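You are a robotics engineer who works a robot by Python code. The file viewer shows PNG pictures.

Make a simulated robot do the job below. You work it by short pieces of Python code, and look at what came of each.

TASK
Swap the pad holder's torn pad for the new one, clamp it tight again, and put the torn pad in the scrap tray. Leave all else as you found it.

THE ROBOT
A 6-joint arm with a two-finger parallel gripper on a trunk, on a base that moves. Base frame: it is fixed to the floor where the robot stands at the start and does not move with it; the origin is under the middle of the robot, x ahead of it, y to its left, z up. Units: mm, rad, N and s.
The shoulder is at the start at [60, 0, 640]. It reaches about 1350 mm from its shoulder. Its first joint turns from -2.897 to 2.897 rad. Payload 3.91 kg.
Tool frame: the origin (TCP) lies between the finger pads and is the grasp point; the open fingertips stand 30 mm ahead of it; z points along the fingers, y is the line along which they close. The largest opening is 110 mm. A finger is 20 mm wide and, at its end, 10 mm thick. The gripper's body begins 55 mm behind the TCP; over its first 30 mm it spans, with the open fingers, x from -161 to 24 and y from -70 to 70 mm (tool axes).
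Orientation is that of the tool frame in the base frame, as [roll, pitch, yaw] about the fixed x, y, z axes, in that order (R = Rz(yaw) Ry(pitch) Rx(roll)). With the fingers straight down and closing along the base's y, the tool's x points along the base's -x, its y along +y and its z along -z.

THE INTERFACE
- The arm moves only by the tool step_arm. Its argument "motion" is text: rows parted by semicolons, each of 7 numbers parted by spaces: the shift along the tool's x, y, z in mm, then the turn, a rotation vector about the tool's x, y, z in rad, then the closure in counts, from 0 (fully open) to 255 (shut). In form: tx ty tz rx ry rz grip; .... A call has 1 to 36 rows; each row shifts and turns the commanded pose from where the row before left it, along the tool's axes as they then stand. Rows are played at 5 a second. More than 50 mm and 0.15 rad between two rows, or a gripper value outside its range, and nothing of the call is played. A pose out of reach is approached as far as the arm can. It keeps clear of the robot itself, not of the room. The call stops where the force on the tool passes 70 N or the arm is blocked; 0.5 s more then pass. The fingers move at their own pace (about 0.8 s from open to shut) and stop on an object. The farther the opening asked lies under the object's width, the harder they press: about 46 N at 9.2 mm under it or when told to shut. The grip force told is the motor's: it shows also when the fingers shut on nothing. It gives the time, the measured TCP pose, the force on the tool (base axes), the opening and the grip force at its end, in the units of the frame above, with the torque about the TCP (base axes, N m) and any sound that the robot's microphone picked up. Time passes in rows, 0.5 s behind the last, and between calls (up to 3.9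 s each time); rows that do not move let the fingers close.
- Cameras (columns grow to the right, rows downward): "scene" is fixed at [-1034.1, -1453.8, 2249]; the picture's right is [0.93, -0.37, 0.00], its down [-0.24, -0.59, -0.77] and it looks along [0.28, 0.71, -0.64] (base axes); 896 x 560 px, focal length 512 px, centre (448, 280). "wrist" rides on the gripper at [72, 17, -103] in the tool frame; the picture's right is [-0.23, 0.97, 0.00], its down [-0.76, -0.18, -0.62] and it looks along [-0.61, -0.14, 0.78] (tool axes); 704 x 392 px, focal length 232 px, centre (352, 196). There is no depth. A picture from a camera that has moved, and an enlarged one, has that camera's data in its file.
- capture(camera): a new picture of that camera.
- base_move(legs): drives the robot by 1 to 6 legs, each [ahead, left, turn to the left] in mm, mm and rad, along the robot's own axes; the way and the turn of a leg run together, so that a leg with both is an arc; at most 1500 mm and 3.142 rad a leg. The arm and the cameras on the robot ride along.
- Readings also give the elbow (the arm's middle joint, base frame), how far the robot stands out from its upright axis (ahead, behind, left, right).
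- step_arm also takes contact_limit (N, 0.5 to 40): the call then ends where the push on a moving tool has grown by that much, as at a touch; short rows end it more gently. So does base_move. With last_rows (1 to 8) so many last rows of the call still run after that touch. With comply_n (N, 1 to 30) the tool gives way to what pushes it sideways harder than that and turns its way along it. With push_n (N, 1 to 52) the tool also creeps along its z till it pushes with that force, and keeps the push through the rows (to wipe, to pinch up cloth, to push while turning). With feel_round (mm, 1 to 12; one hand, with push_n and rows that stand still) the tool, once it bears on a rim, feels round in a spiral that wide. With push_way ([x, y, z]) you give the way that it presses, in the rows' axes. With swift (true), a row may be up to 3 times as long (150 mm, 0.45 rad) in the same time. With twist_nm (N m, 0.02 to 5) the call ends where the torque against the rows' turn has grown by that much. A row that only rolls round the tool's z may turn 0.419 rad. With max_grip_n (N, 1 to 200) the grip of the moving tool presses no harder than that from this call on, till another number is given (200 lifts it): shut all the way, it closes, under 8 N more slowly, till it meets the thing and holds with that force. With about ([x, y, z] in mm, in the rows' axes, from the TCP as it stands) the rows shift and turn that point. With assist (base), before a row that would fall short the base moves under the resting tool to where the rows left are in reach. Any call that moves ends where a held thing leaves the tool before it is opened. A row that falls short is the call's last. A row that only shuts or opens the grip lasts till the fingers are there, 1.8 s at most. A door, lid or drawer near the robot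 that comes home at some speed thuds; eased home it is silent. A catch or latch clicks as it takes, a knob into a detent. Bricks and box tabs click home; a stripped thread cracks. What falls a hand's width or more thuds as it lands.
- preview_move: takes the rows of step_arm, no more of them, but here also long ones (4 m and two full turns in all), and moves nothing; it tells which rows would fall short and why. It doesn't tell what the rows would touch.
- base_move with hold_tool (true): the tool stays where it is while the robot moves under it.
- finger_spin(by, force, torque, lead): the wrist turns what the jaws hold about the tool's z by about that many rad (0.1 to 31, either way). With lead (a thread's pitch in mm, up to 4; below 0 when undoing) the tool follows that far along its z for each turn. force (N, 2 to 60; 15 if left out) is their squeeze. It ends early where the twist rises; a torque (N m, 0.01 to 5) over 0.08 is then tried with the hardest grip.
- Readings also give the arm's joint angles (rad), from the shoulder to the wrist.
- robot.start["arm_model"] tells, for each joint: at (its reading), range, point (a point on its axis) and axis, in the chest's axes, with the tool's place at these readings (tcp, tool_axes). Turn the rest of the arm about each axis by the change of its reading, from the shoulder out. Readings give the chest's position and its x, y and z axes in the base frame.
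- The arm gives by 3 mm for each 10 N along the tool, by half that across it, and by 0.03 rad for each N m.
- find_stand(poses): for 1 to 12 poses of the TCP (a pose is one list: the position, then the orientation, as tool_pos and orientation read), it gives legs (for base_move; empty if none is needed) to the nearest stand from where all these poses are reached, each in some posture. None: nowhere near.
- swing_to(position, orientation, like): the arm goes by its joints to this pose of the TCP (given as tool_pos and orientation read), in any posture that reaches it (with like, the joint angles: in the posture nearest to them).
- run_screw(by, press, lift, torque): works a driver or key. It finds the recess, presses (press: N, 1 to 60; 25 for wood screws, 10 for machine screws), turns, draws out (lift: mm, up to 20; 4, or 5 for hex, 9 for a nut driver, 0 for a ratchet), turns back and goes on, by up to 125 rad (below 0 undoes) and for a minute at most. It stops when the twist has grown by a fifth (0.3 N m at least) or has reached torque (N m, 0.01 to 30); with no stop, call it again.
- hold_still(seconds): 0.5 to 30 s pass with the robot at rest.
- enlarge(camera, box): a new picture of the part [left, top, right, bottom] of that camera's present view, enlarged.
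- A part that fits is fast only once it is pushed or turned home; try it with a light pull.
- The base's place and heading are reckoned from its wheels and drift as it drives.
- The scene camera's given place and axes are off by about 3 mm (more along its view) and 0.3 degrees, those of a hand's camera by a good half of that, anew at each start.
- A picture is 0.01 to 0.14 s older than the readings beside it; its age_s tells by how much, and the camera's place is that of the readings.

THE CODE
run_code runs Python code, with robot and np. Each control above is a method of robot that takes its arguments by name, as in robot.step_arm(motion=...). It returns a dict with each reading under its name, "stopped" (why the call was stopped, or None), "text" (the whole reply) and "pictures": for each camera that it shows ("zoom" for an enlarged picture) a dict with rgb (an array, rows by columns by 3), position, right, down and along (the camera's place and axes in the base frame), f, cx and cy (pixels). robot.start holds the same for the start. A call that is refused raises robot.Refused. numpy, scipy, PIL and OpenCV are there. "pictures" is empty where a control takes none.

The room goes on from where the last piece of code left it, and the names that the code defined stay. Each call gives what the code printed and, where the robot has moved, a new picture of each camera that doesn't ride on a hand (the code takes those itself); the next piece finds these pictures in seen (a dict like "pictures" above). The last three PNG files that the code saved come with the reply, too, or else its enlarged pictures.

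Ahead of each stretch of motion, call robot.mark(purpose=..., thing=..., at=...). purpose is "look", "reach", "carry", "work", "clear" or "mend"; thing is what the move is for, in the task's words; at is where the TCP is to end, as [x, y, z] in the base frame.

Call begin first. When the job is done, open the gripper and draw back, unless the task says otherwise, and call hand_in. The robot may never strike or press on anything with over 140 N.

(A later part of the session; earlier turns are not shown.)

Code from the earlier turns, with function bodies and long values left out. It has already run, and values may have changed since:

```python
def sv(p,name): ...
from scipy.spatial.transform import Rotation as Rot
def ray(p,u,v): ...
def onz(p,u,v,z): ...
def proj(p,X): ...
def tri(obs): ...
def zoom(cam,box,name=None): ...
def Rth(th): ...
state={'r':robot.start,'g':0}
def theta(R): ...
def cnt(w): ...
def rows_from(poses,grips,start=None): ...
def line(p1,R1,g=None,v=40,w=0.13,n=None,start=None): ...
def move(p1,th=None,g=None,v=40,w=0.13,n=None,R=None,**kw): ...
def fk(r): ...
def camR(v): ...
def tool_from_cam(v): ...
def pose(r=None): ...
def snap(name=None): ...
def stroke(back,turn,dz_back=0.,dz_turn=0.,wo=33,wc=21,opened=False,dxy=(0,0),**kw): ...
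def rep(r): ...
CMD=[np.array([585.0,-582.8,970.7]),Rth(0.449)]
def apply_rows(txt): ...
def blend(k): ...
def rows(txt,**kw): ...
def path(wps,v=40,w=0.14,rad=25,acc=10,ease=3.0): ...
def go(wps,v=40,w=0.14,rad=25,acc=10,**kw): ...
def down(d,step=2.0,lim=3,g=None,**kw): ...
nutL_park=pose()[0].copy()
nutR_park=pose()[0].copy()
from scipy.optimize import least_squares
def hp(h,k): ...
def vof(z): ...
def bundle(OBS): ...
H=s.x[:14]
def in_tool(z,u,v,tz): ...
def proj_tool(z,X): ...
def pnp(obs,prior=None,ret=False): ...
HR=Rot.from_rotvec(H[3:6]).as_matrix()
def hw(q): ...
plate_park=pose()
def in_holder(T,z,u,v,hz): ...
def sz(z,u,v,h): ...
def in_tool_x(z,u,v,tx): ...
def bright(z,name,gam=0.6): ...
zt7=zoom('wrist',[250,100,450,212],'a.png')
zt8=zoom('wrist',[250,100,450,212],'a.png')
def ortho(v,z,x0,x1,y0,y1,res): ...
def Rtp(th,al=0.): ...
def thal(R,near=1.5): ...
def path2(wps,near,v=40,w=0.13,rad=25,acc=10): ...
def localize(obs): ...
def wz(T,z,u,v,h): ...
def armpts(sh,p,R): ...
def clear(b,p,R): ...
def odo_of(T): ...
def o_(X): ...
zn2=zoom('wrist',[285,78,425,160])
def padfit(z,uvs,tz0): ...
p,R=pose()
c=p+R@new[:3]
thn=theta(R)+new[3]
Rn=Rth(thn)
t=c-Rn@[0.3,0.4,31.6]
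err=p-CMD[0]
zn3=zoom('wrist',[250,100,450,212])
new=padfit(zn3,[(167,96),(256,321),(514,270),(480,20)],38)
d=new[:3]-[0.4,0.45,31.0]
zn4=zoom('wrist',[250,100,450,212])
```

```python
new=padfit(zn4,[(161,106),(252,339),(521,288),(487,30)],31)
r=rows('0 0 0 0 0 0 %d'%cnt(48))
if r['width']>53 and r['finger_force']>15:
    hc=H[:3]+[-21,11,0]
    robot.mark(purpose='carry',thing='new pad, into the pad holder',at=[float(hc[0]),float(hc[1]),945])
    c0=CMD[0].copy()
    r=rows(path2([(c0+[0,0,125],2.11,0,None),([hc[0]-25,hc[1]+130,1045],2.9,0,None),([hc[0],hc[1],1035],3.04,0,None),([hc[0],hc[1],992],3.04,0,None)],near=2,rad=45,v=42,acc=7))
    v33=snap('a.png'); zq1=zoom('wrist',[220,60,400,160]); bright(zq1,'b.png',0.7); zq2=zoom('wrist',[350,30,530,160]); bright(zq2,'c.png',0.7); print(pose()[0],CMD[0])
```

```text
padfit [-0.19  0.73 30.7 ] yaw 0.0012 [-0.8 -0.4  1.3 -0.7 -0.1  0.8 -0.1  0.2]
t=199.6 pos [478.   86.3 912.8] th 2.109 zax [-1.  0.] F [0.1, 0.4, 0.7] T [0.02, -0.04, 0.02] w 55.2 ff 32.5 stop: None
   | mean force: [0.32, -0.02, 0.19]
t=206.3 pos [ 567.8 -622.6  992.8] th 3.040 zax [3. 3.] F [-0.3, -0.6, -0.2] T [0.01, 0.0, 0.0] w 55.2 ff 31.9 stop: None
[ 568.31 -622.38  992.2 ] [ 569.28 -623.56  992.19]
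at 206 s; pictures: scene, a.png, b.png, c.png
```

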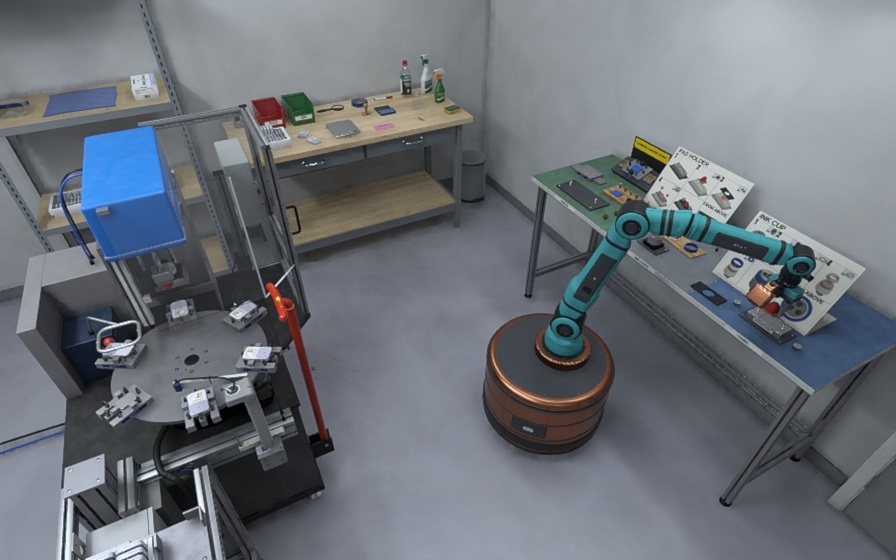

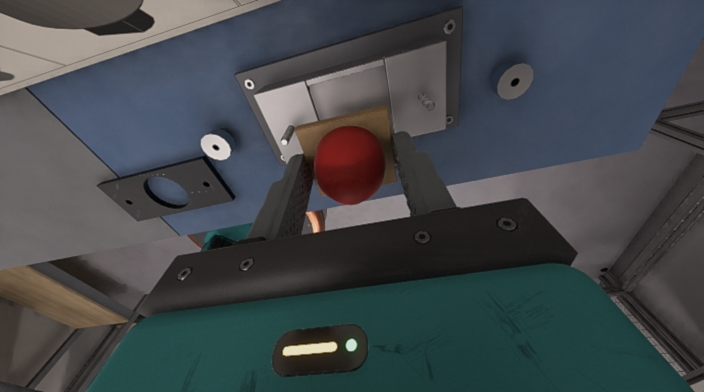

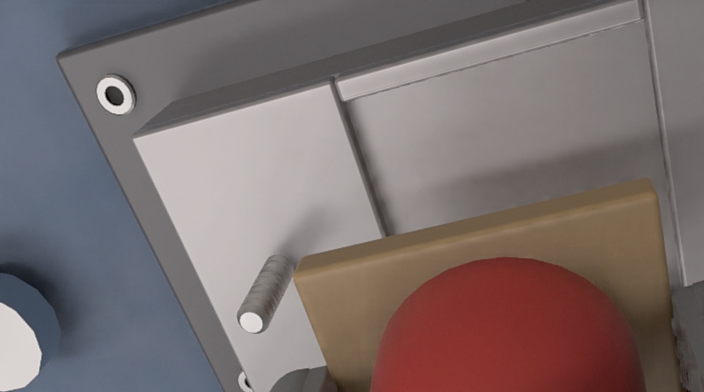

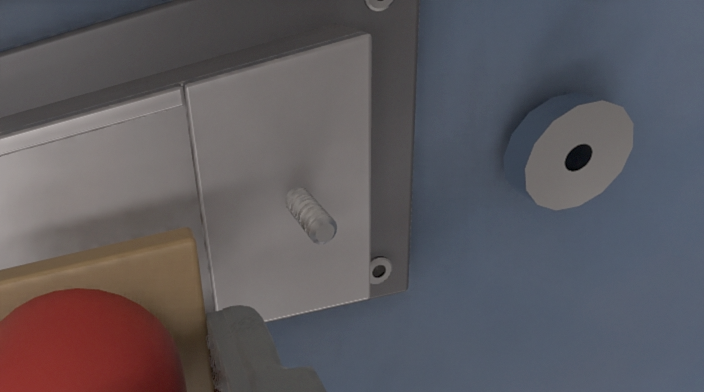

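```python
zq3=zoom('wrist',[400,0,520,68]); bright(zq3,'a.png',0.7)
zq4=zoom('wrist',[250,100,450,212]); bright(zq4,'b.png',0.7)
zq5=zoom('wrist',[85,115,265,225]); bright(zq5,'c.png',0.7)
T33=localize([(zq1,114,95.5,'sBL'),(zq1,251.5,322.5,'tL'),(zq2,378.5,271.5,'sFR'),(zq2,325.5,233.5,'tR'),(v33,449.5,27,'sBR')]); print(T33[0])
```

```text
loc res [ 0.1  0.   0.3 -0.1  0.2  0.5 -0.8 -0.4  0.6 -0.1  0.3 -0.2 -1.3 -0.4
  0.4 -0.4] shift [10.11 -7.78 -1.34] rot mrad [ -1.24   1.1  -15.59]
[ 578.42 -630.16  990.86]
at 206 s; pictures: a.png, b.png, c.png
```

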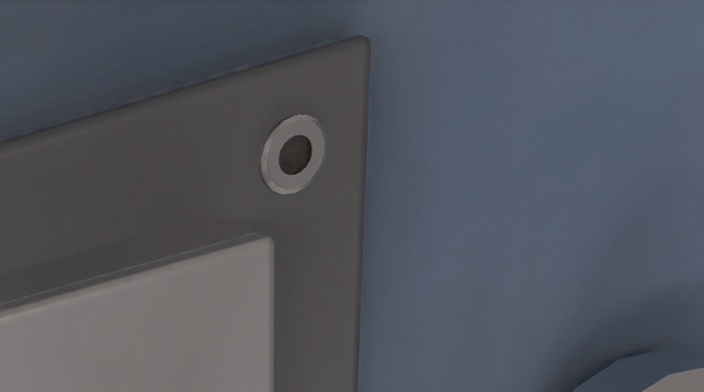

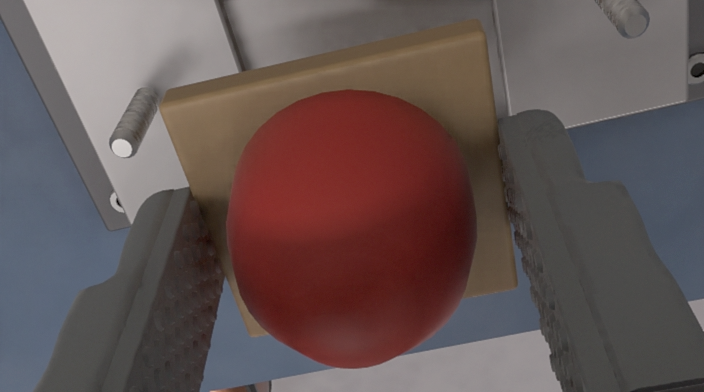

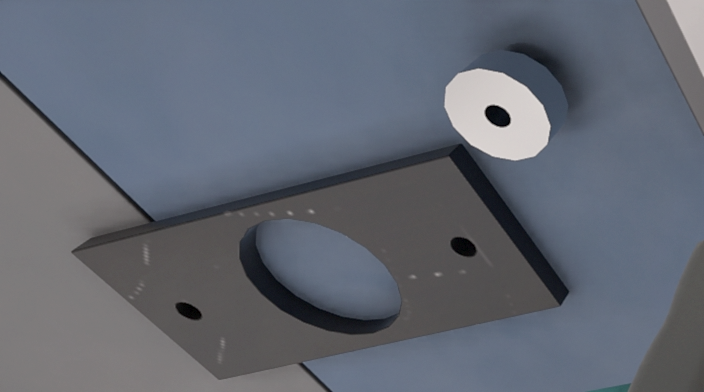

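```python
T33=localize([(zq1,114,95.5,'sBL'),(zq1,251.5,322.5,'tL'),(zq2,378.5,271.5,'sFR'),(zq2,325.5,233.5,'tR'),(zq3,295.5,155,'sBR')])
ODO=odo_of(T33); H0=H.copy(); H=H.copy(); H[:3]=o_(H0[:3]); H[3:6]=Rot.from_matrix(ODO[0]@HR).as_rotvec(); HR=Rot.from_rotvec(H[3:6]).as_matrix()
print(H[:3],H[3:6]*1000)
T=pose()
print('nutL',wz(T,zq5,498,116,898.8),o_(nutL_park),'nutR',wz(T,zq2,578.5,157.5,898.2),o_(nutR_park))
ph=[wz(T,zq5,188.5,311,885),wz(T,zq5,463.5,246.5,885)]; print('plate',ph,(ph[0]+ph[1])/2,np.linalg.norm(ph[0]-ph[1]),o_(plate_park[0]))
inh=padfit(zq4,[(158,104),(249,338),(517,286),(485,28)],31)
thp=np.pi-H[5]; t=hw([0,0,-8])-Rth(thp)@inh[:3]; print(t,thp)
def thfix(): return theta(CMD[1])-theta(pose()[1])
print(thfix())
go([(t+[0,0,35],thp,None),(t+[0,0,9],thp,None)],v=12,acc=5,rad=8)
v34=snap(); zr1=zoom('wrist',[250,90,450,202]); bright(zr1,'a.png',0.7); zr2=zoom('wrist',[200,90,320,158]); bright(zr2,'b.png',0.7); zr3=zoom('wrist',[380,45,500,113]); bright(zr3,'c.png',0.7); print(pose()[0],CMD[0])
```

```text
loc res [ 0.1 -0.1  0.3 -0.1  0.4  0.5 -0.7 -0.4 -0.1  0.   0.3 -0.2 -1.4 -0.3
  0.4 -0.4] shift [10.1  -7.78 -1.4 ] rot mrad [ -0.95   1.3  -15.62]
[ 580.76 -626.91  923.78] [  2.57   1.43 114.37]
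nutL [ 560.59 -495.76  898.8 ] [ 560.21 -495.2   919.27] nutR [ 583.83 -753.41  898.2 ] [ 582.91 -753.36  918.36]
plate [array([ 500.79, -349.67,  885.  ]), array([ 514.15, -453.72,  885.  ])] [ 507.47 -401.7   885.  ] 104.9047056547062 [ 508.82 -402.35  911.95]
padfit [ 0.2   0.27 30.86] yaw 0.0037 [-0.8 -0.8  1.3 -1.4  0.9  1.6 -0.9  0.5]
[ 580.52 -626.64  946.64] 3.027221269609229
0.0006312660610676701
t=207.8 pos [ 581.4 -626.   953.7] th 3.033 zax [3. 4.] F [-0.6, 0.8, -0.8] T [0.02, 0.05, -0.01] w 55.2 ff 32.0 stop: None
[ 581.29 -626.31  954.99] [ 580.74 -626.48  955.15]
at 208 s; pictures: scene, a.png, b.png, c.png
```

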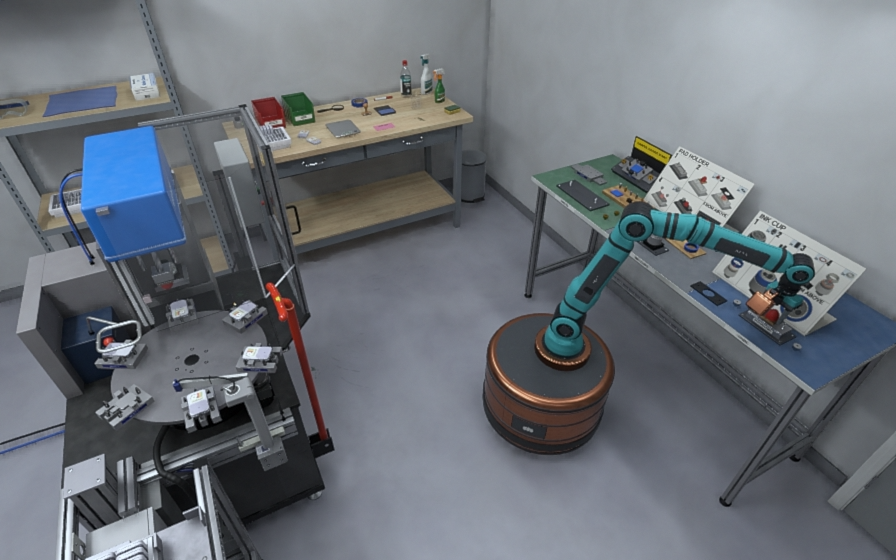

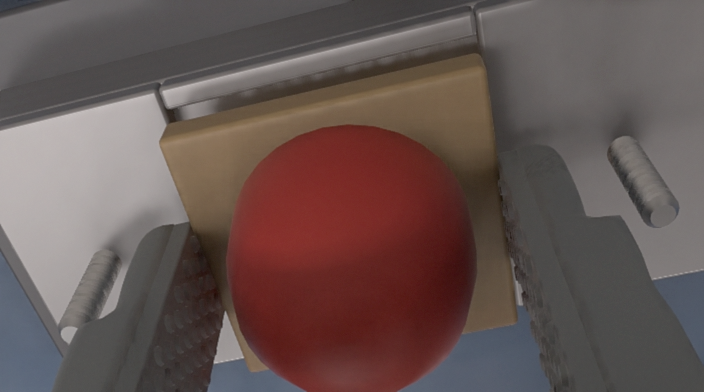

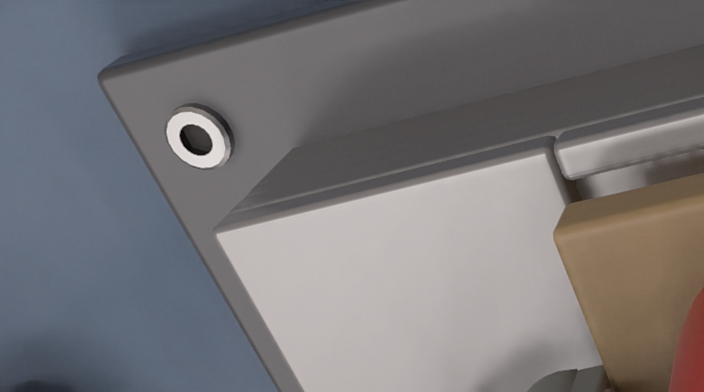

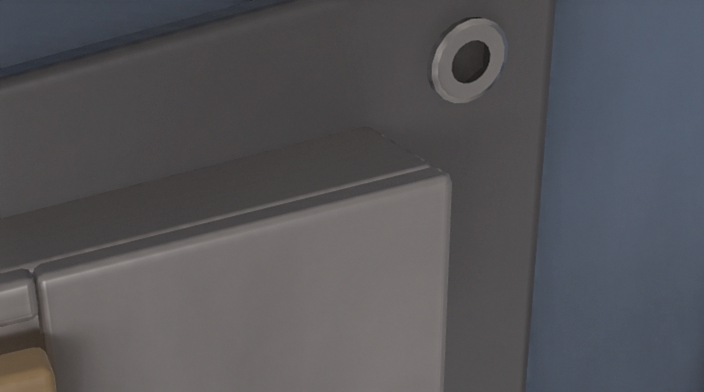

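```python
def pnp(obs,sp=1.0,sr=0.003):
    p0,Ra=pose()
    def res(x):
        p=p0+x[:3];R=Rot.from_rotvec(x[3:]).as_matrix()@Ra; out=[]
        for z,u,v,k in obs:
            X=hp(H,k) if isinstance(k,str) else k
            out+=list((proj_tool(z,R.T@(X-p))-[u,v])/1.0)
        return np.r_[out,x[:3]/sp,x[3:]/sr]
    s=least_squares(res,np.zeros(6),x_scale='jac'); print('pnp res',np.round(s.fun,1))
    return p0+s.x[:3],Rot.from_rotvec(s.x[3:]).as_matrix()@Ra
T34=pnp([(zr2,196.5,139.5,'sBL'),(zr3,471,62,'sBR'),(zr1,663.5,216,'tR'),(zr1,71.5,336,'tL')])
def hol(T,x): return HR.T@(T[0]+T[1]@np.array(x,float)-H[:3])
print('pad centre in holder',hol(T34,inh[:3]),'yaw err',theta(T34[1])+inh[3]-thp,'tilt',(HR.T@T34[1][:,2])*1000)
```

```text
pnp res [-0.5  0.3  0.2  0.1 -0.3  0.1  0.8 -0.5 -0.8 -0.4  0.2  0.3 -0.2  0. ]
pad centre in holder [0.11 0.1  0.61] yaw err 0.007787934439279276 tilt [   5.32    1.95 -999.98]
at 208 s; pictures: none, as the robot has not moved
```

```python
g=state['g']
r=rows('0 0 1.5 0 0 -0.005 %d; '%g+'; '.join(['0 0 1.5 0 0 0 %d'%g]*8),contact_limit=4)
v35=snap(); zr1=zoom('wrist',[250,90,450,202]); bright(zr1,'a.png',0.7); zr2=zoom('wrist',[200,90,320,158]); bright(zr2,'b.png',0.7); zr3=zoom('wrist',[380,45,500,113]); bright(zr3,'c.png',0.7); print(pose()[0],CMD[0])
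```

```text
t=209.5 pos [ 580.3 -627.2  949.9] th 3.022 zax [1. 6.] F [0.1, 0.0, -1.3] T [-0.01, -0.03, -0.01] w 55.2 ff 32.0 stop: stopped in row 6: the force on the tool changed by as much as was asked; the commanded pose now lies on the row's line, as far along as the tool got
   | stopped in row 6: the force on the tool changed by as much as was asked; the commanded pose now lies on the row's line, as far along as the tool got
[ 581.12 -626.8   949.52] [ 580.3 -627.2  949.9]
at 209 s; pictures: scene, a.png, b.png, c.png
```

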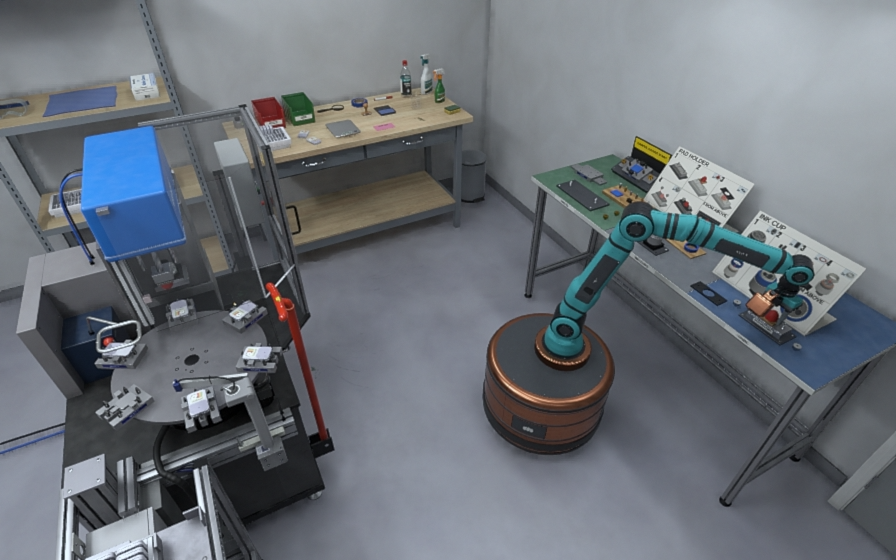

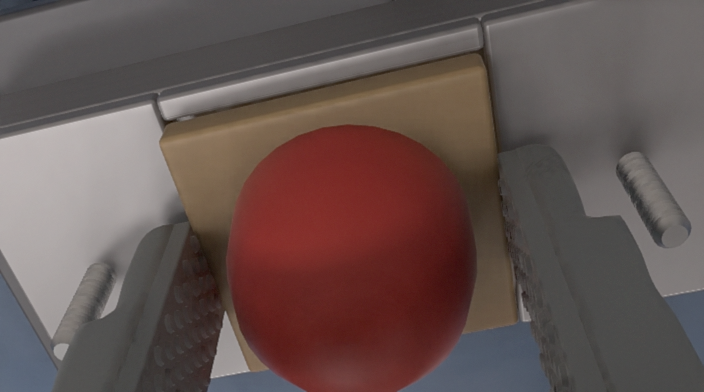

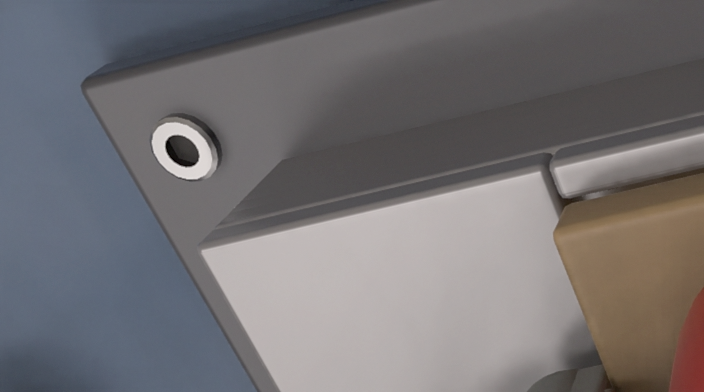

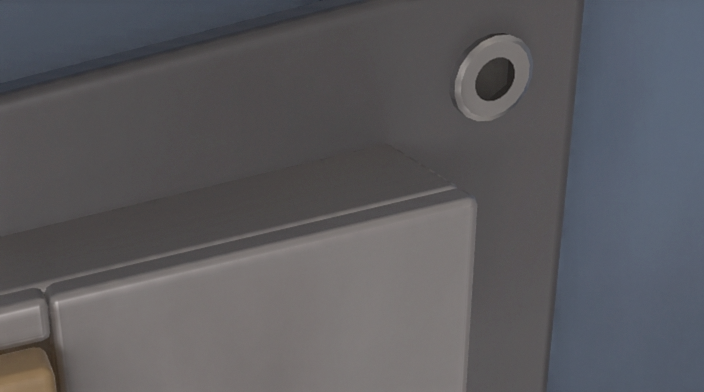

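```python
T35=pnp([(zr2,182.5,150.5,'sBL'),(zr3,495.5,79,'sBR'),(zr1,674.5,236.5,'tR'),(zr1,62,351,'tL')])
print('pad centre in holder',hol(T35,inh[:3]),'yaw err',theta(T35[1])+inh[3]-thp,'tilt',(HR.T@T35[1][:,2])*1000)
# the old pad as it sat, from its own picture
for nm,z,tl,tr in (('old',zt7,(54,329),(686.5,205.5)),('new',zr1,(62,351),(674.5,236.5))):
    for tz in (7,8,9,10,11,12):
        a,b=in_tool(z,*tl,tz),in_tool(z,*tr,tz)
        if abs(np.linalg.norm(a-b)-104)<0.5: print(nm,(a+b)/2,np.linalg.norm(a-b),(b-a)[0]/104)
zoom('scene',[750,300,795,335],'a.png')
bright(zoom('wrist',[280,105,340,150]),'b.png',0.7); bright(zoom('wrist',[350,85,410,130]),'c.png',0.7)
```

```text
pnp res [-0.7 -0.6  0.   0.1 -0.5  0.   1.5  0.8 -0.4  0.1  0.3  1.1 -1.1 -0.7]
pad centre in holder [ 0.36  0.22 -4.85] yaw err -0.000878732203998478 tilt [   7.64    5.79 -999.95]
new [ 0.14  0.47 11.  ] 104.11376147794452 -0.01057436748007968
at 209 s; pictures: a.png, b.png, c.png
```

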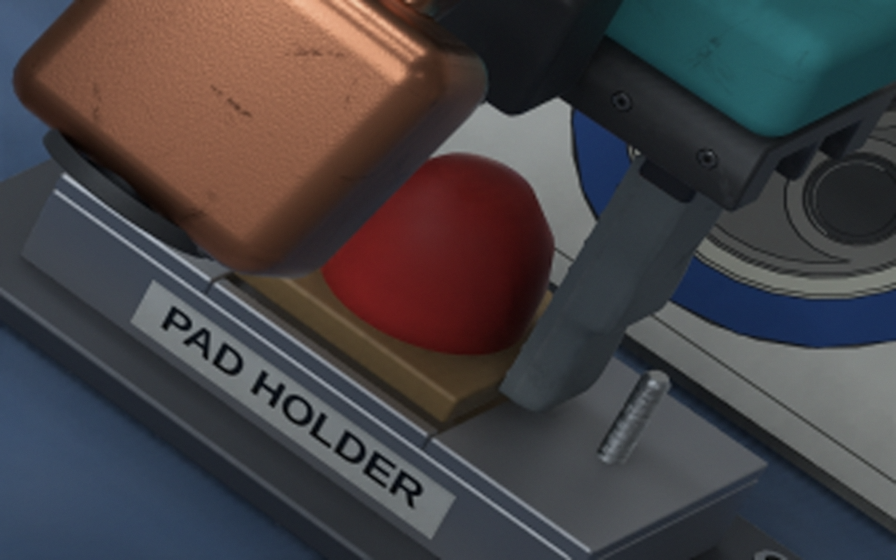

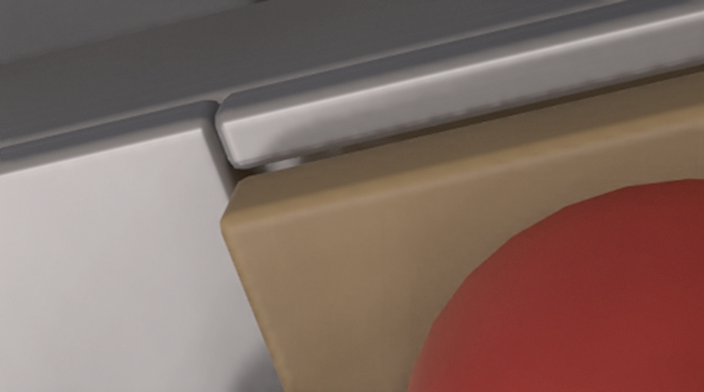

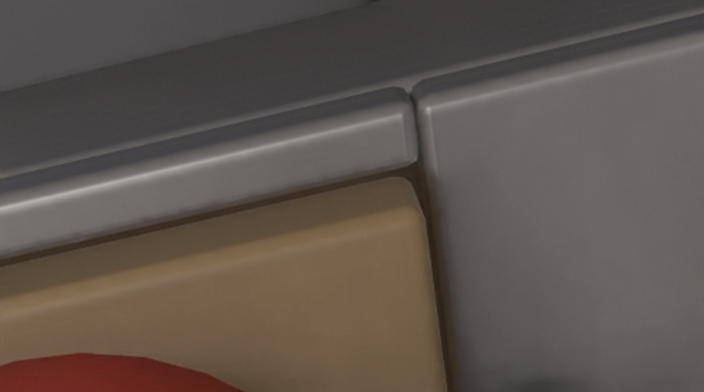

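```python
zb_=zoom('wrist',[280,105,340,150]); zc_=zoom('wrist',[350,85,410,130])
for n,z,uv in [('rail in L',zb_,(300,156)),('rail out L',zb_,(300,103)),('pad bot L',zb_,(300,166)),('rail in R',zc_,(380,170)),('rail out R',zc_,(380,117)),('pad bot R',zc_,(380,180)),('block L',zb_,(224,190)),('pad L',zb_,(238,182)),('block R',zc_,(438,200)),('pad R',zc_,(412,178))]:
    print(n,in_holder(T35,z,*uv,-12))
for n,uv in [('front out R',(600,308)),('front out L',(225,376))]: print(n,in_holder(T35,zr1,*uv,-12))
for uv in [(249,373),(517,321),(158,139),(485,63)]: print(in_holder(T35,zr1,*uv,-4.85))
bright(zoom('wrist',[300,170,345,205]),'a.png',0.7); bright(zoom('wrist',[372,158,417,193]),'b.png',0.7)
```

```text
rail in L [ 26.56  23.43 -12.  ]
rail out L [ 30.14  22.12 -12.  ]
pad bot L [ 25.87  23.68 -12.  ]
rail in R [ 26.74 -25.94 -12.  ]
rail out R [ 30.14 -26.43 -12.  ]
pad bot R [ 26.09 -25.85 -12.  ]
block L [ 25.4   29.63 -12.  ]
pad L [ 25.74  28.43 -12.  ]
block R [ 23.9  -29.52 -12.  ]
pad R [ 25.74 -27.98 -12.  ]
front out R [-30.66 -45.25 -12.  ]
front out L [-30.9   36.52 -12.  ]
[-26.04  28.56  -4.85]
[-25.03 -27.63  -4.85]
[26.15 28.29 -4.85]
[ 26.52 -27.91  -4.85]
at 209 s; pictures: a.png, b.png
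```

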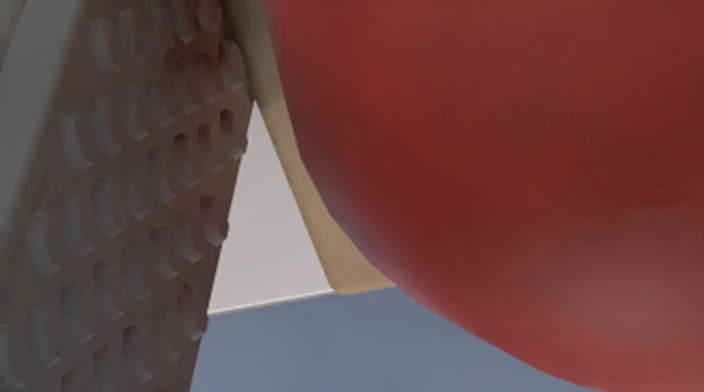

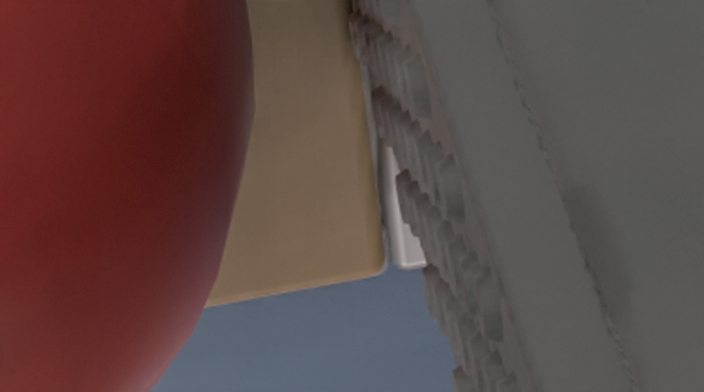

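```python
r=rows('0.35 0.2 0.3 0 0 0 %d; '%g+'; '.join(['0 0 1.0 0 0 0 %d'%g]*6),contact_limit=5)
v36=snap(); zr1=zoom('wrist',[250,90,450,202]); bright(zr1,'a.png',0.7); zr2=zoom('wrist',[200,90,320,158]); bright(zr2,'b.png',0.7); zr3=zoom('wrist',[380,45,500,113]); bright(zr3,'c.png',0.7); print(pose()[0],CMD[0])
```

```text
t=210.9 pos [ 581.9 -625.3  949.5] th 3.022 zax [2. 4.] F [0.2, 0.7, 1.0] T [-0.04, -0.06, -0.03] w 55.2 ff 32.3 stop: stopped in row 5: the force on the tool changed by as much as was asked; the commanded pose now lies on the row's line, as far along as the tool got
   | stopped in row 5: the force on the tool changed by as much as was asked; the commanded pose now lies on the row's line, as far along as the tool got
[ 582.01 -626.01  949.51] [ 581.9 -625.3  949.5]
at 211 s; pictures: scene, a.png, b.png, c.png
```

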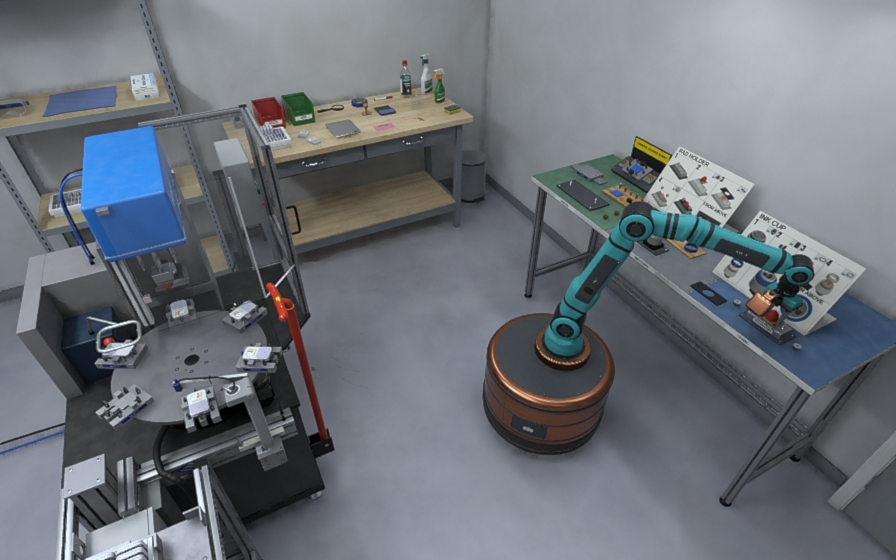

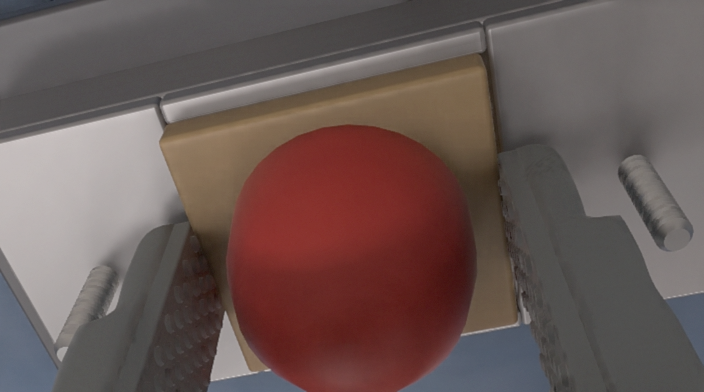

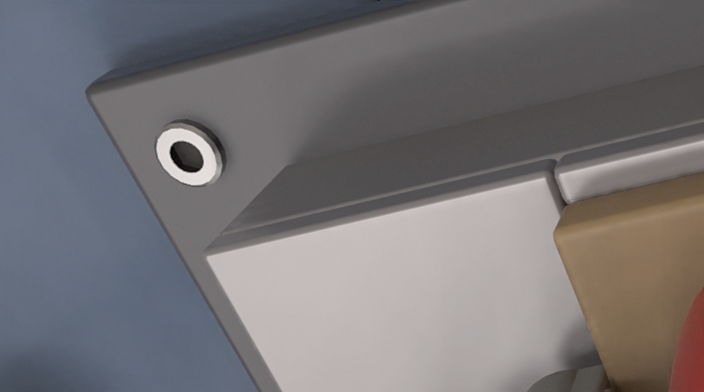

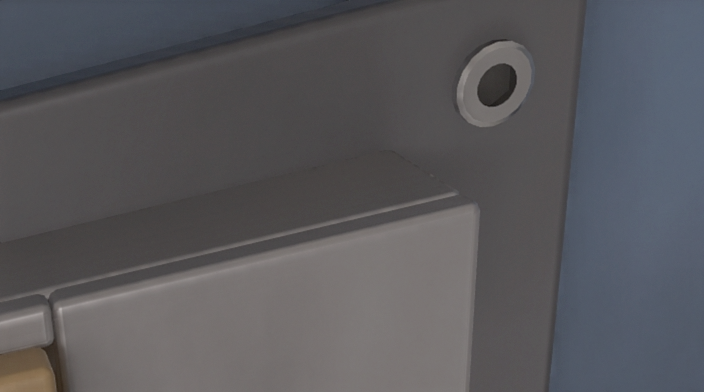

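```python
T36=pnp([(zr2,187,157,'sBL'),(zr3,497.5,85,'sBR'),(zr1,677,239.5,'tR')])
print('pad centre in holder',hol(T36,inh[:3]),'yaw err',theta(T36[1])+inh[3]-thp,'tilt',(HR.T@T36[1][:,2])*1000)
r=rows('; '.join(['-0.16 0.22 0 0 0 0 %d'%g]*5+['0 0 0 0 0 0 %d'%g]*3),push_n=4)
v37=snap(); blend(1.0); zr1=zoom('wrist',[250,90,450,202]); bright(zr1,'a.png',0.7); zr2=zoom('wrist',[200,90,320,158]); bright(zr2,'b.png',0.7); zr3=zoom('wrist',[380,45,500,113]); bright(zr3,'c.png',0.7); print(pose()[0],CMD[0])
```

```text
pnp res [-0.  -0.2 -0.1  0.1  0.3  0.2 -0.4  0.1  0.4  0.1 -0.  -0.7]
pad centre in holder [ 1.26  0.76 -4.71] yaw err 7.754232386858462e-06 tilt [   3.52    1.49 -999.99]
t=212.7 pos [ 581.9 -627.1  949. ] th 3.018 zax [9. 4.] F [1.4, 2.2, 3.4] T [-0.02, -0.19, 0.12] w 55.2 ff 31.9 stop: None
   | mean force: [1.64, 2.29, 3.61]
[ 581.52 -627.04  949.41] [ 581.52 -627.04  949.41]
at 213 s; pictures: scene, a.png, b.png, c.png
```

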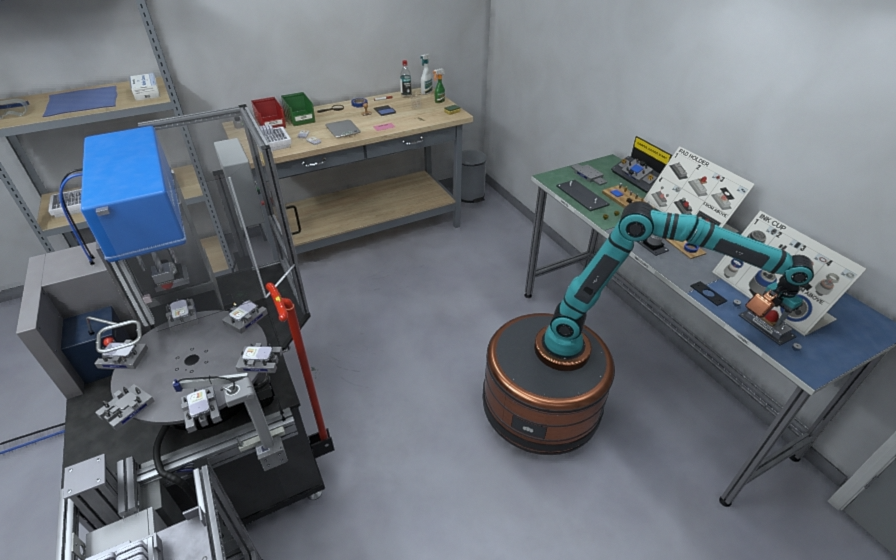

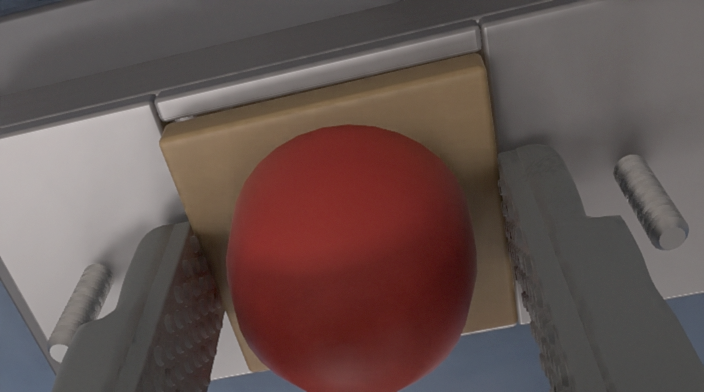

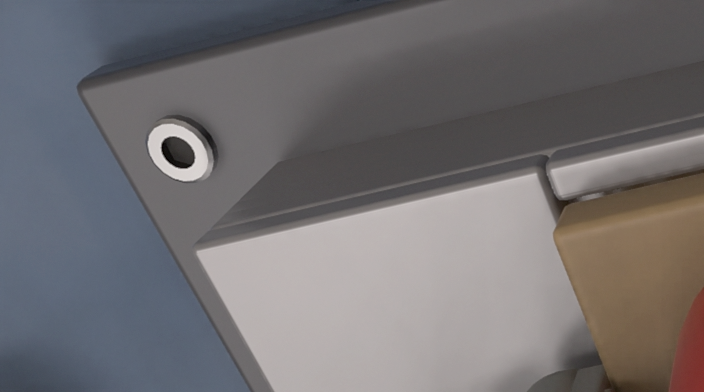

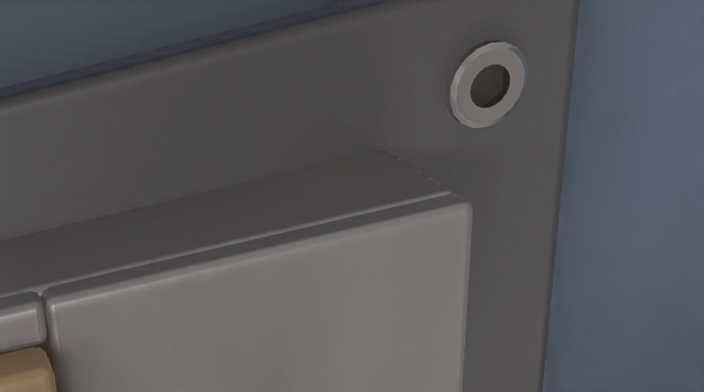

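```python
T37=pnp([(zr2,178.5,152,'sBL'),(zr3,490.5,86,'sBR'),(zr1,672,238,'tR'),(zr1,58.5,352.5,'tL')])
print('pad centre in holder',hol(T37,inh[:3]),'yaw err',theta(T37[1])+inh[3]-thp,'tilt',(HR.T@T37[1][:,2])*1000)
r=rows('; '.join(['-0.2 -0.03 0 0 0 0.002 %d'%g]*5+['0 0 0 0 0 0 %d'%g]*3),push_n=4)
v38=snap(); blend(1.0); zr1=zoom('wrist',[250,90,450,202]); bright(zr1,'a.png',0.7); zr2=zoom('wrist',[200,90,320,158]); bright(zr2,'b.png',0.7); zr3=zoom('wrist',[380,45,500,113]); bright(zr3,'c.png',0.7); print(pose()[0],CMD[0])
```

```text
pnp res [-0.7 -0.4 -0.   0.  -0.4  0.4  1.5  0.3 -0.9 -0.   0.1  0.9 -1.  -0.6]
pad centre in holder [ 0.45 -0.25 -5.16] yaw err -0.004331132188247544 tilt [  14.26    3.3  -999.89]
t=214.5 pos [ 581.2 -627.5  944. ] th 3.033 zax [6. 0.] F [-0.3, 3.5, 2.6] T [0.06, -0.02, 0.12] w 55.2 ff 32.0 stop: None
   | mean force: [1.31, 1.57, 0.49]
[ 581.31 -627.82  944.66] [ 581.31 -627.82  944.66]
at 215 s; pictures: scene, a.png, b.png, c.png
```

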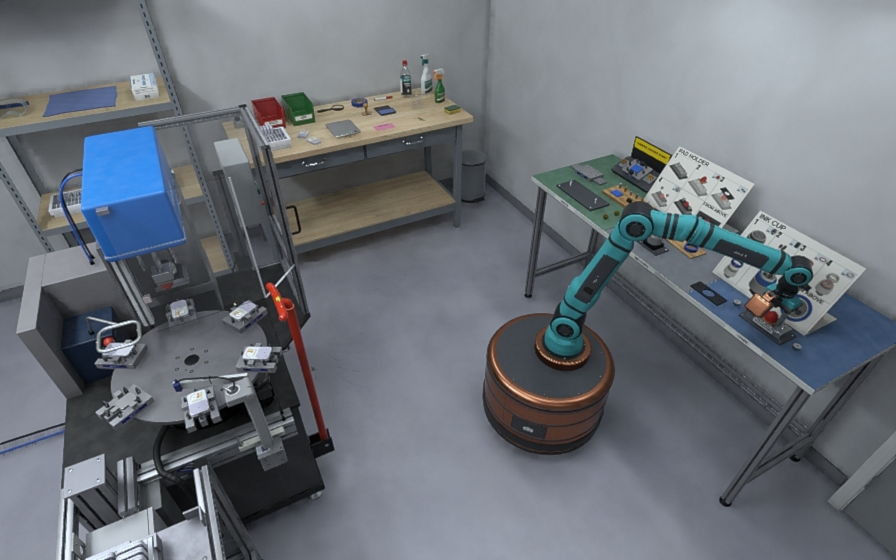

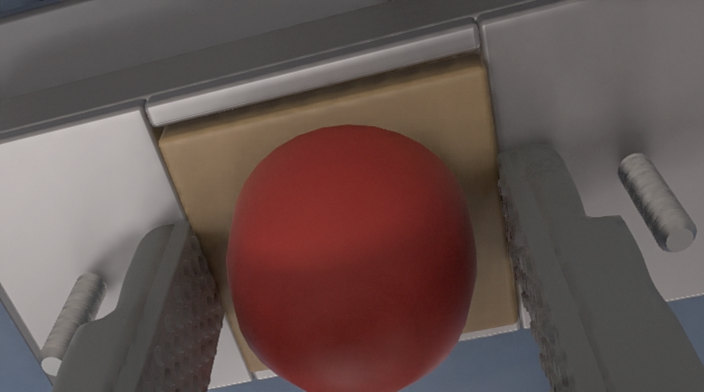

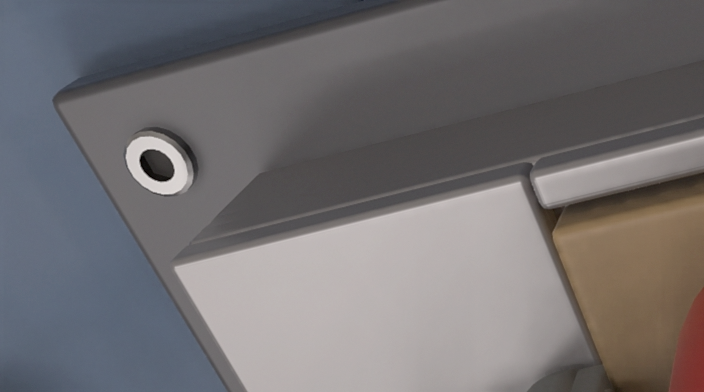

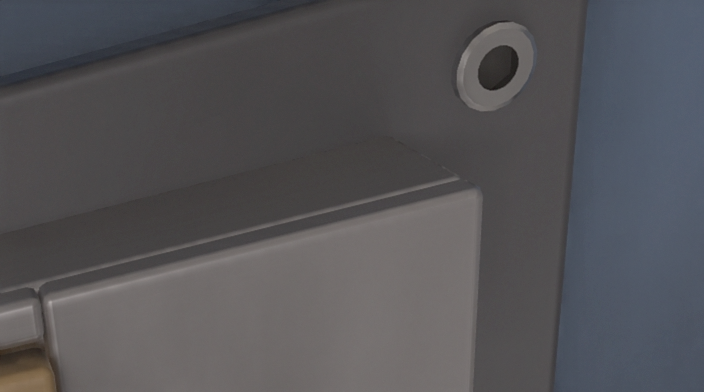

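```python
T38=pnp([(zr2,157,164.5,'sBL'),(zr3,498,68,'sBR'),(zr1,680.5,239.5,'tR'),(zr1,51,366,'tL')])
print('pad centre in holder',hol(T38,inh[:3]),'yaw err',theta(T38[1])+inh[3]-thp,'tilt',(HR.T@T38[1][:,2])*1000)
robot.mark(purpose='clear',thing='new pad in the pad holder',at=[581,-627,1000])
rows('0 -0.6 -0.7 0 0 0 %d; 0 0 0 0 0 0 %d'%(cnt(61),cnt(61)))
robot.mark(purpose='reach',thing='clamp plate',at=[508,-402,912])
c0=CMD[0].copy(); thq=np.pi/2-H[5]
r=rows(path2([(c0+[0,0,70],thp,0,62),([508,-402,1000],thq+0.1,0,71),([508,-402,930],thq,0,71)],near=3,rad=22,acc=9))
v39=snap(); zp6=zoom('wrist',[230,0,410,100]); bright(zp6,'a.png',0.7); zp7=zoom('wrist',[265,120,445,220]); bright(zp7,'b.png',0.7); print(pose()[0],CMD[0])
zoom('scene',[740,295,800,345],'c.png');
```

```text
pnp res [-0.6 -0.   0.4 -0.1 -1.1  0.5  1.2  0.  -1.7  0.8  0.9 -0.  -1.1 -0.2]
pad centre in holder [-0.67 -0.29 -9.13] yaw err 0.009295216246147042 tilt [  10.37   -2.22 -999.94]
t=215.3 pos [ 580.9 -627.1  944. ] th 3.033 zax [ 4. -0.] F [0.2, -0.2, 1.2] T [-0.12, -0.03, 0.05] w 60.9 ff 0.6 stop: None
t=219.4 pos [ 508.1 -402.5  929.8] th 1.461 zax [-7.  1.] F [0.2, 0.6, 0.2] T [-0.01, -0.01, 0.0] w 70.0 ff 0.1 stop: None
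[ 507.59 -401.94  930.58] [ 508.03 -402.12  929.95]
at 219 s; pictures: scene, a.png, b.png, c.png
```

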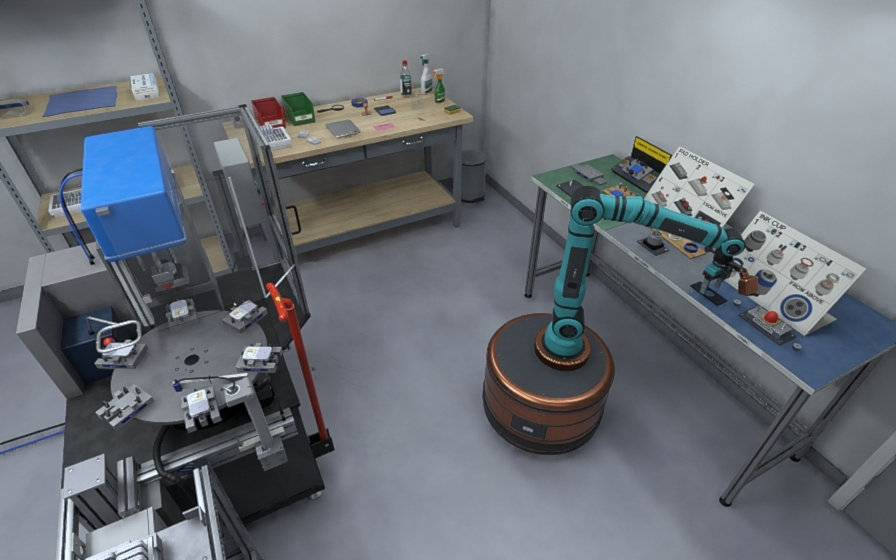

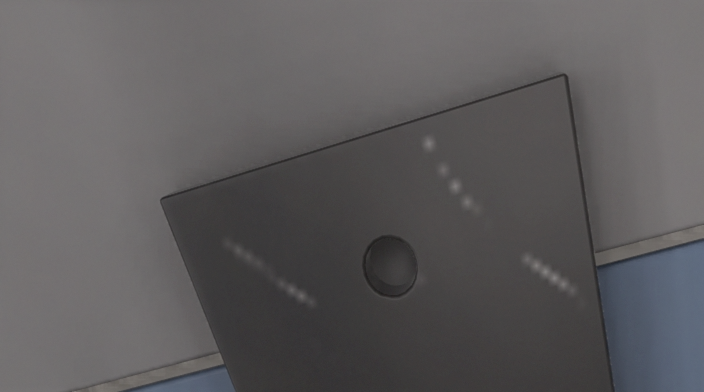

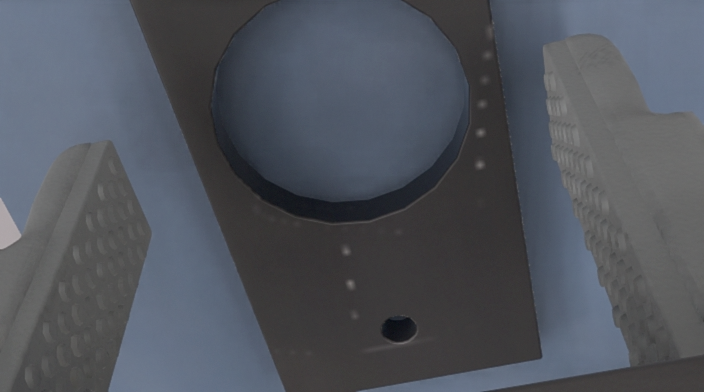

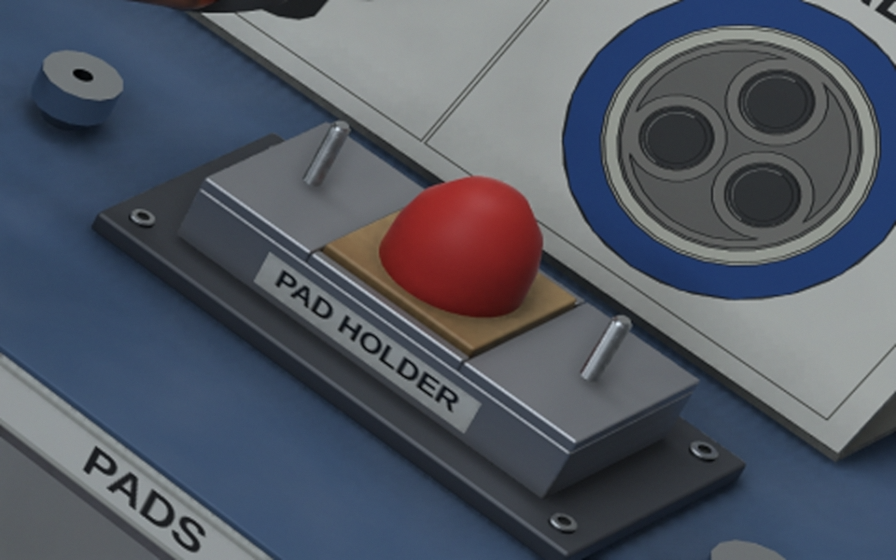

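```python
def platefit(obs,tz0):
    def res(x):
        c,s_=np.cos(x[3]),np.sin(x[3]); out=[]
        for z,u,v,(a,b) in obs: out+=list(proj_tool(z,[x[0]+c*a-s_*b,x[1]+s_*a+c*b,x[2]+a*x[4]])-[u,v])
        return np.r_[out,x[4]/0.006]
    s=least_squares(res,[0,0,tz0,0,0]); print('platefit',s.x[:3],'yaw %.4f pitch %.4f'%tuple(s.x[3:]),np.round(s.fun,1)); return s.x
pl0=platefit([(zp6,106,213,(68,-28.8)),(zp6,578,73,(68,28.8)),(zp6,373,291.5,(52,0))],25)
pl=platefit([(zp6,160,200,(68,-28.8)),(zp6,568,75,(68,28.8)),(zp6,390,266.5,(52,0)),(zp7,399,328.5,(-52,0)),(zp7,543,358,(-68,28.8))],45)
d=pl[:3]-[0,0.4,26.8]; print(d)
g=state['g']
r=rows('%.2f %.2f %.2f 0 0 %.4f %d; 0 0 %.2f 0 0 0 %d; 0 0 %.2f 0 0 0 %d; 0 0 %.2f 0 0 0 %d'%(d[0],d[1],d[2]*0.3,pl[3],g,d[2]*0.3,g,d[2]*0.25,g,d[2]*0.15,g),contact_limit=5)
r=rows('0 0 0 0 0 0 %d'%cnt(48))
v40=snap(); zp6=zoom('wrist',[230,0,410,100]); bright(zp6,'a.png',0.7); zp7=zoom('wrist',[265,130,445,230]); bright(zp7,'b.png',0.7); print(pose()[0],CMD[0])
```

```text
platefit [-0.73  0.35 25.3 ] yaw -0.0060 pitch -0.0013 [ 0.1 -1.  -0.8 -0.5  0.9  1.7 -0.2]
platefit [-1.6   1.35 45.95] yaw -0.0152 pitch 0.0000 [-0.  -0.7 -1.2 -1.2  1.7  1.9  0.4  0.  -0.9  0.1  0. ]
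[-1.6   0.95 19.15]
t=220.7 pos [ 509.2 -404.   910.3] th 1.444 zax [-7.  4.] F [-0.2, 0.0, -0.1] T [-0.02, 0.03, 0.01] w 70.0 ff 0.0 stop: None
t=221.2 pos [ 508.4 -402.8  911.2] th 1.442 zax [-9.  1.] F [1.5, -0.3, 0.1] T [0.07, -0.02, -0.03] w 57.4 ff 42.1 stop: None
   | mean force: [0.28, 0.01, 0.21]
[ 507.83 -402.43  911.23] [ 508.95 -403.48  910.8 ]
at 221 s; pictures: scene, a.png, b.png
```

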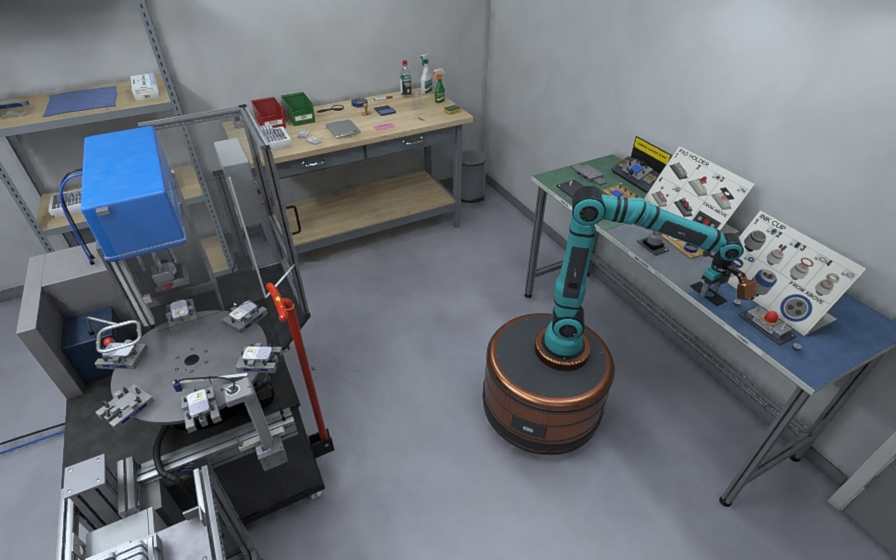

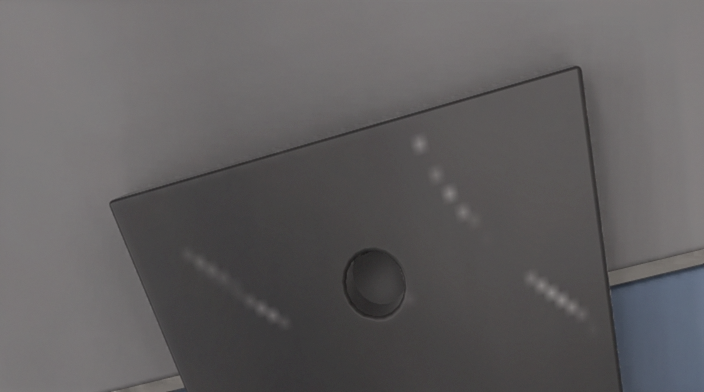

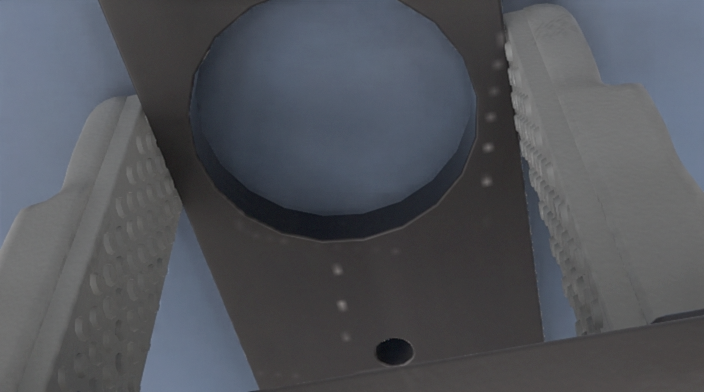

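```python
pl=platefit([(zp6,109,203,(68,-28.8)),(zp6,581,67,(68,28.8)),(zp6,375,283.5,(52,0)),(zp7,394.5,352,(-52,0))],26)
thq=np.pi/2-H[5]-pl[3]; tp=hw([0,0,0])-Rth(thq)@pl[:3]; print(tp,thq)
robot.mark(purpose='carry',thing='clamp plate, onto the studs',at=[float(x) for x in tp])
c0=CMD[0].copy()
r=rows(path2([(c0+[0,0,95],None,0,None),(tp+[0,0,70],thq,0,None),(tp+[0,0,27],thq,0,None)],near=1.5,rad=24,acc=8))
v41=snap(); zp8=zoom('wrist',[230,0,410,100]); bright(zp8,'a.png',0.7); zp9=zoom('wrist',[265,120,445,220]); bright(zp9,'b.png',0.7); print(pose()[0],CMD[0])
zoom('scene',[740,295,800,345],'c.png');
```

```text
platefit [-0.1   0.39 25.95] yaw 0.0008 pitch 0.0024 [ 0.  -0.9 -0.7 -0.8  0.9  2.1 -0.2 -0.2  0.4]
[ 580.36 -626.85  949.73] 1.4556091114852656
t=224.3 pos [ 580.3 -626.2  977.6] th 1.450 zax [2. 5.] F [0.2, -0.1, -0.6] T [0.01, -0.02, 0.0] w 57.4 ff 42.3 stop: None
[ 580.39 -627.09  977.29] [ 580.35 -626.69  976.95]
at 224 s; pictures: scene, a.png, b.png, c.png
```

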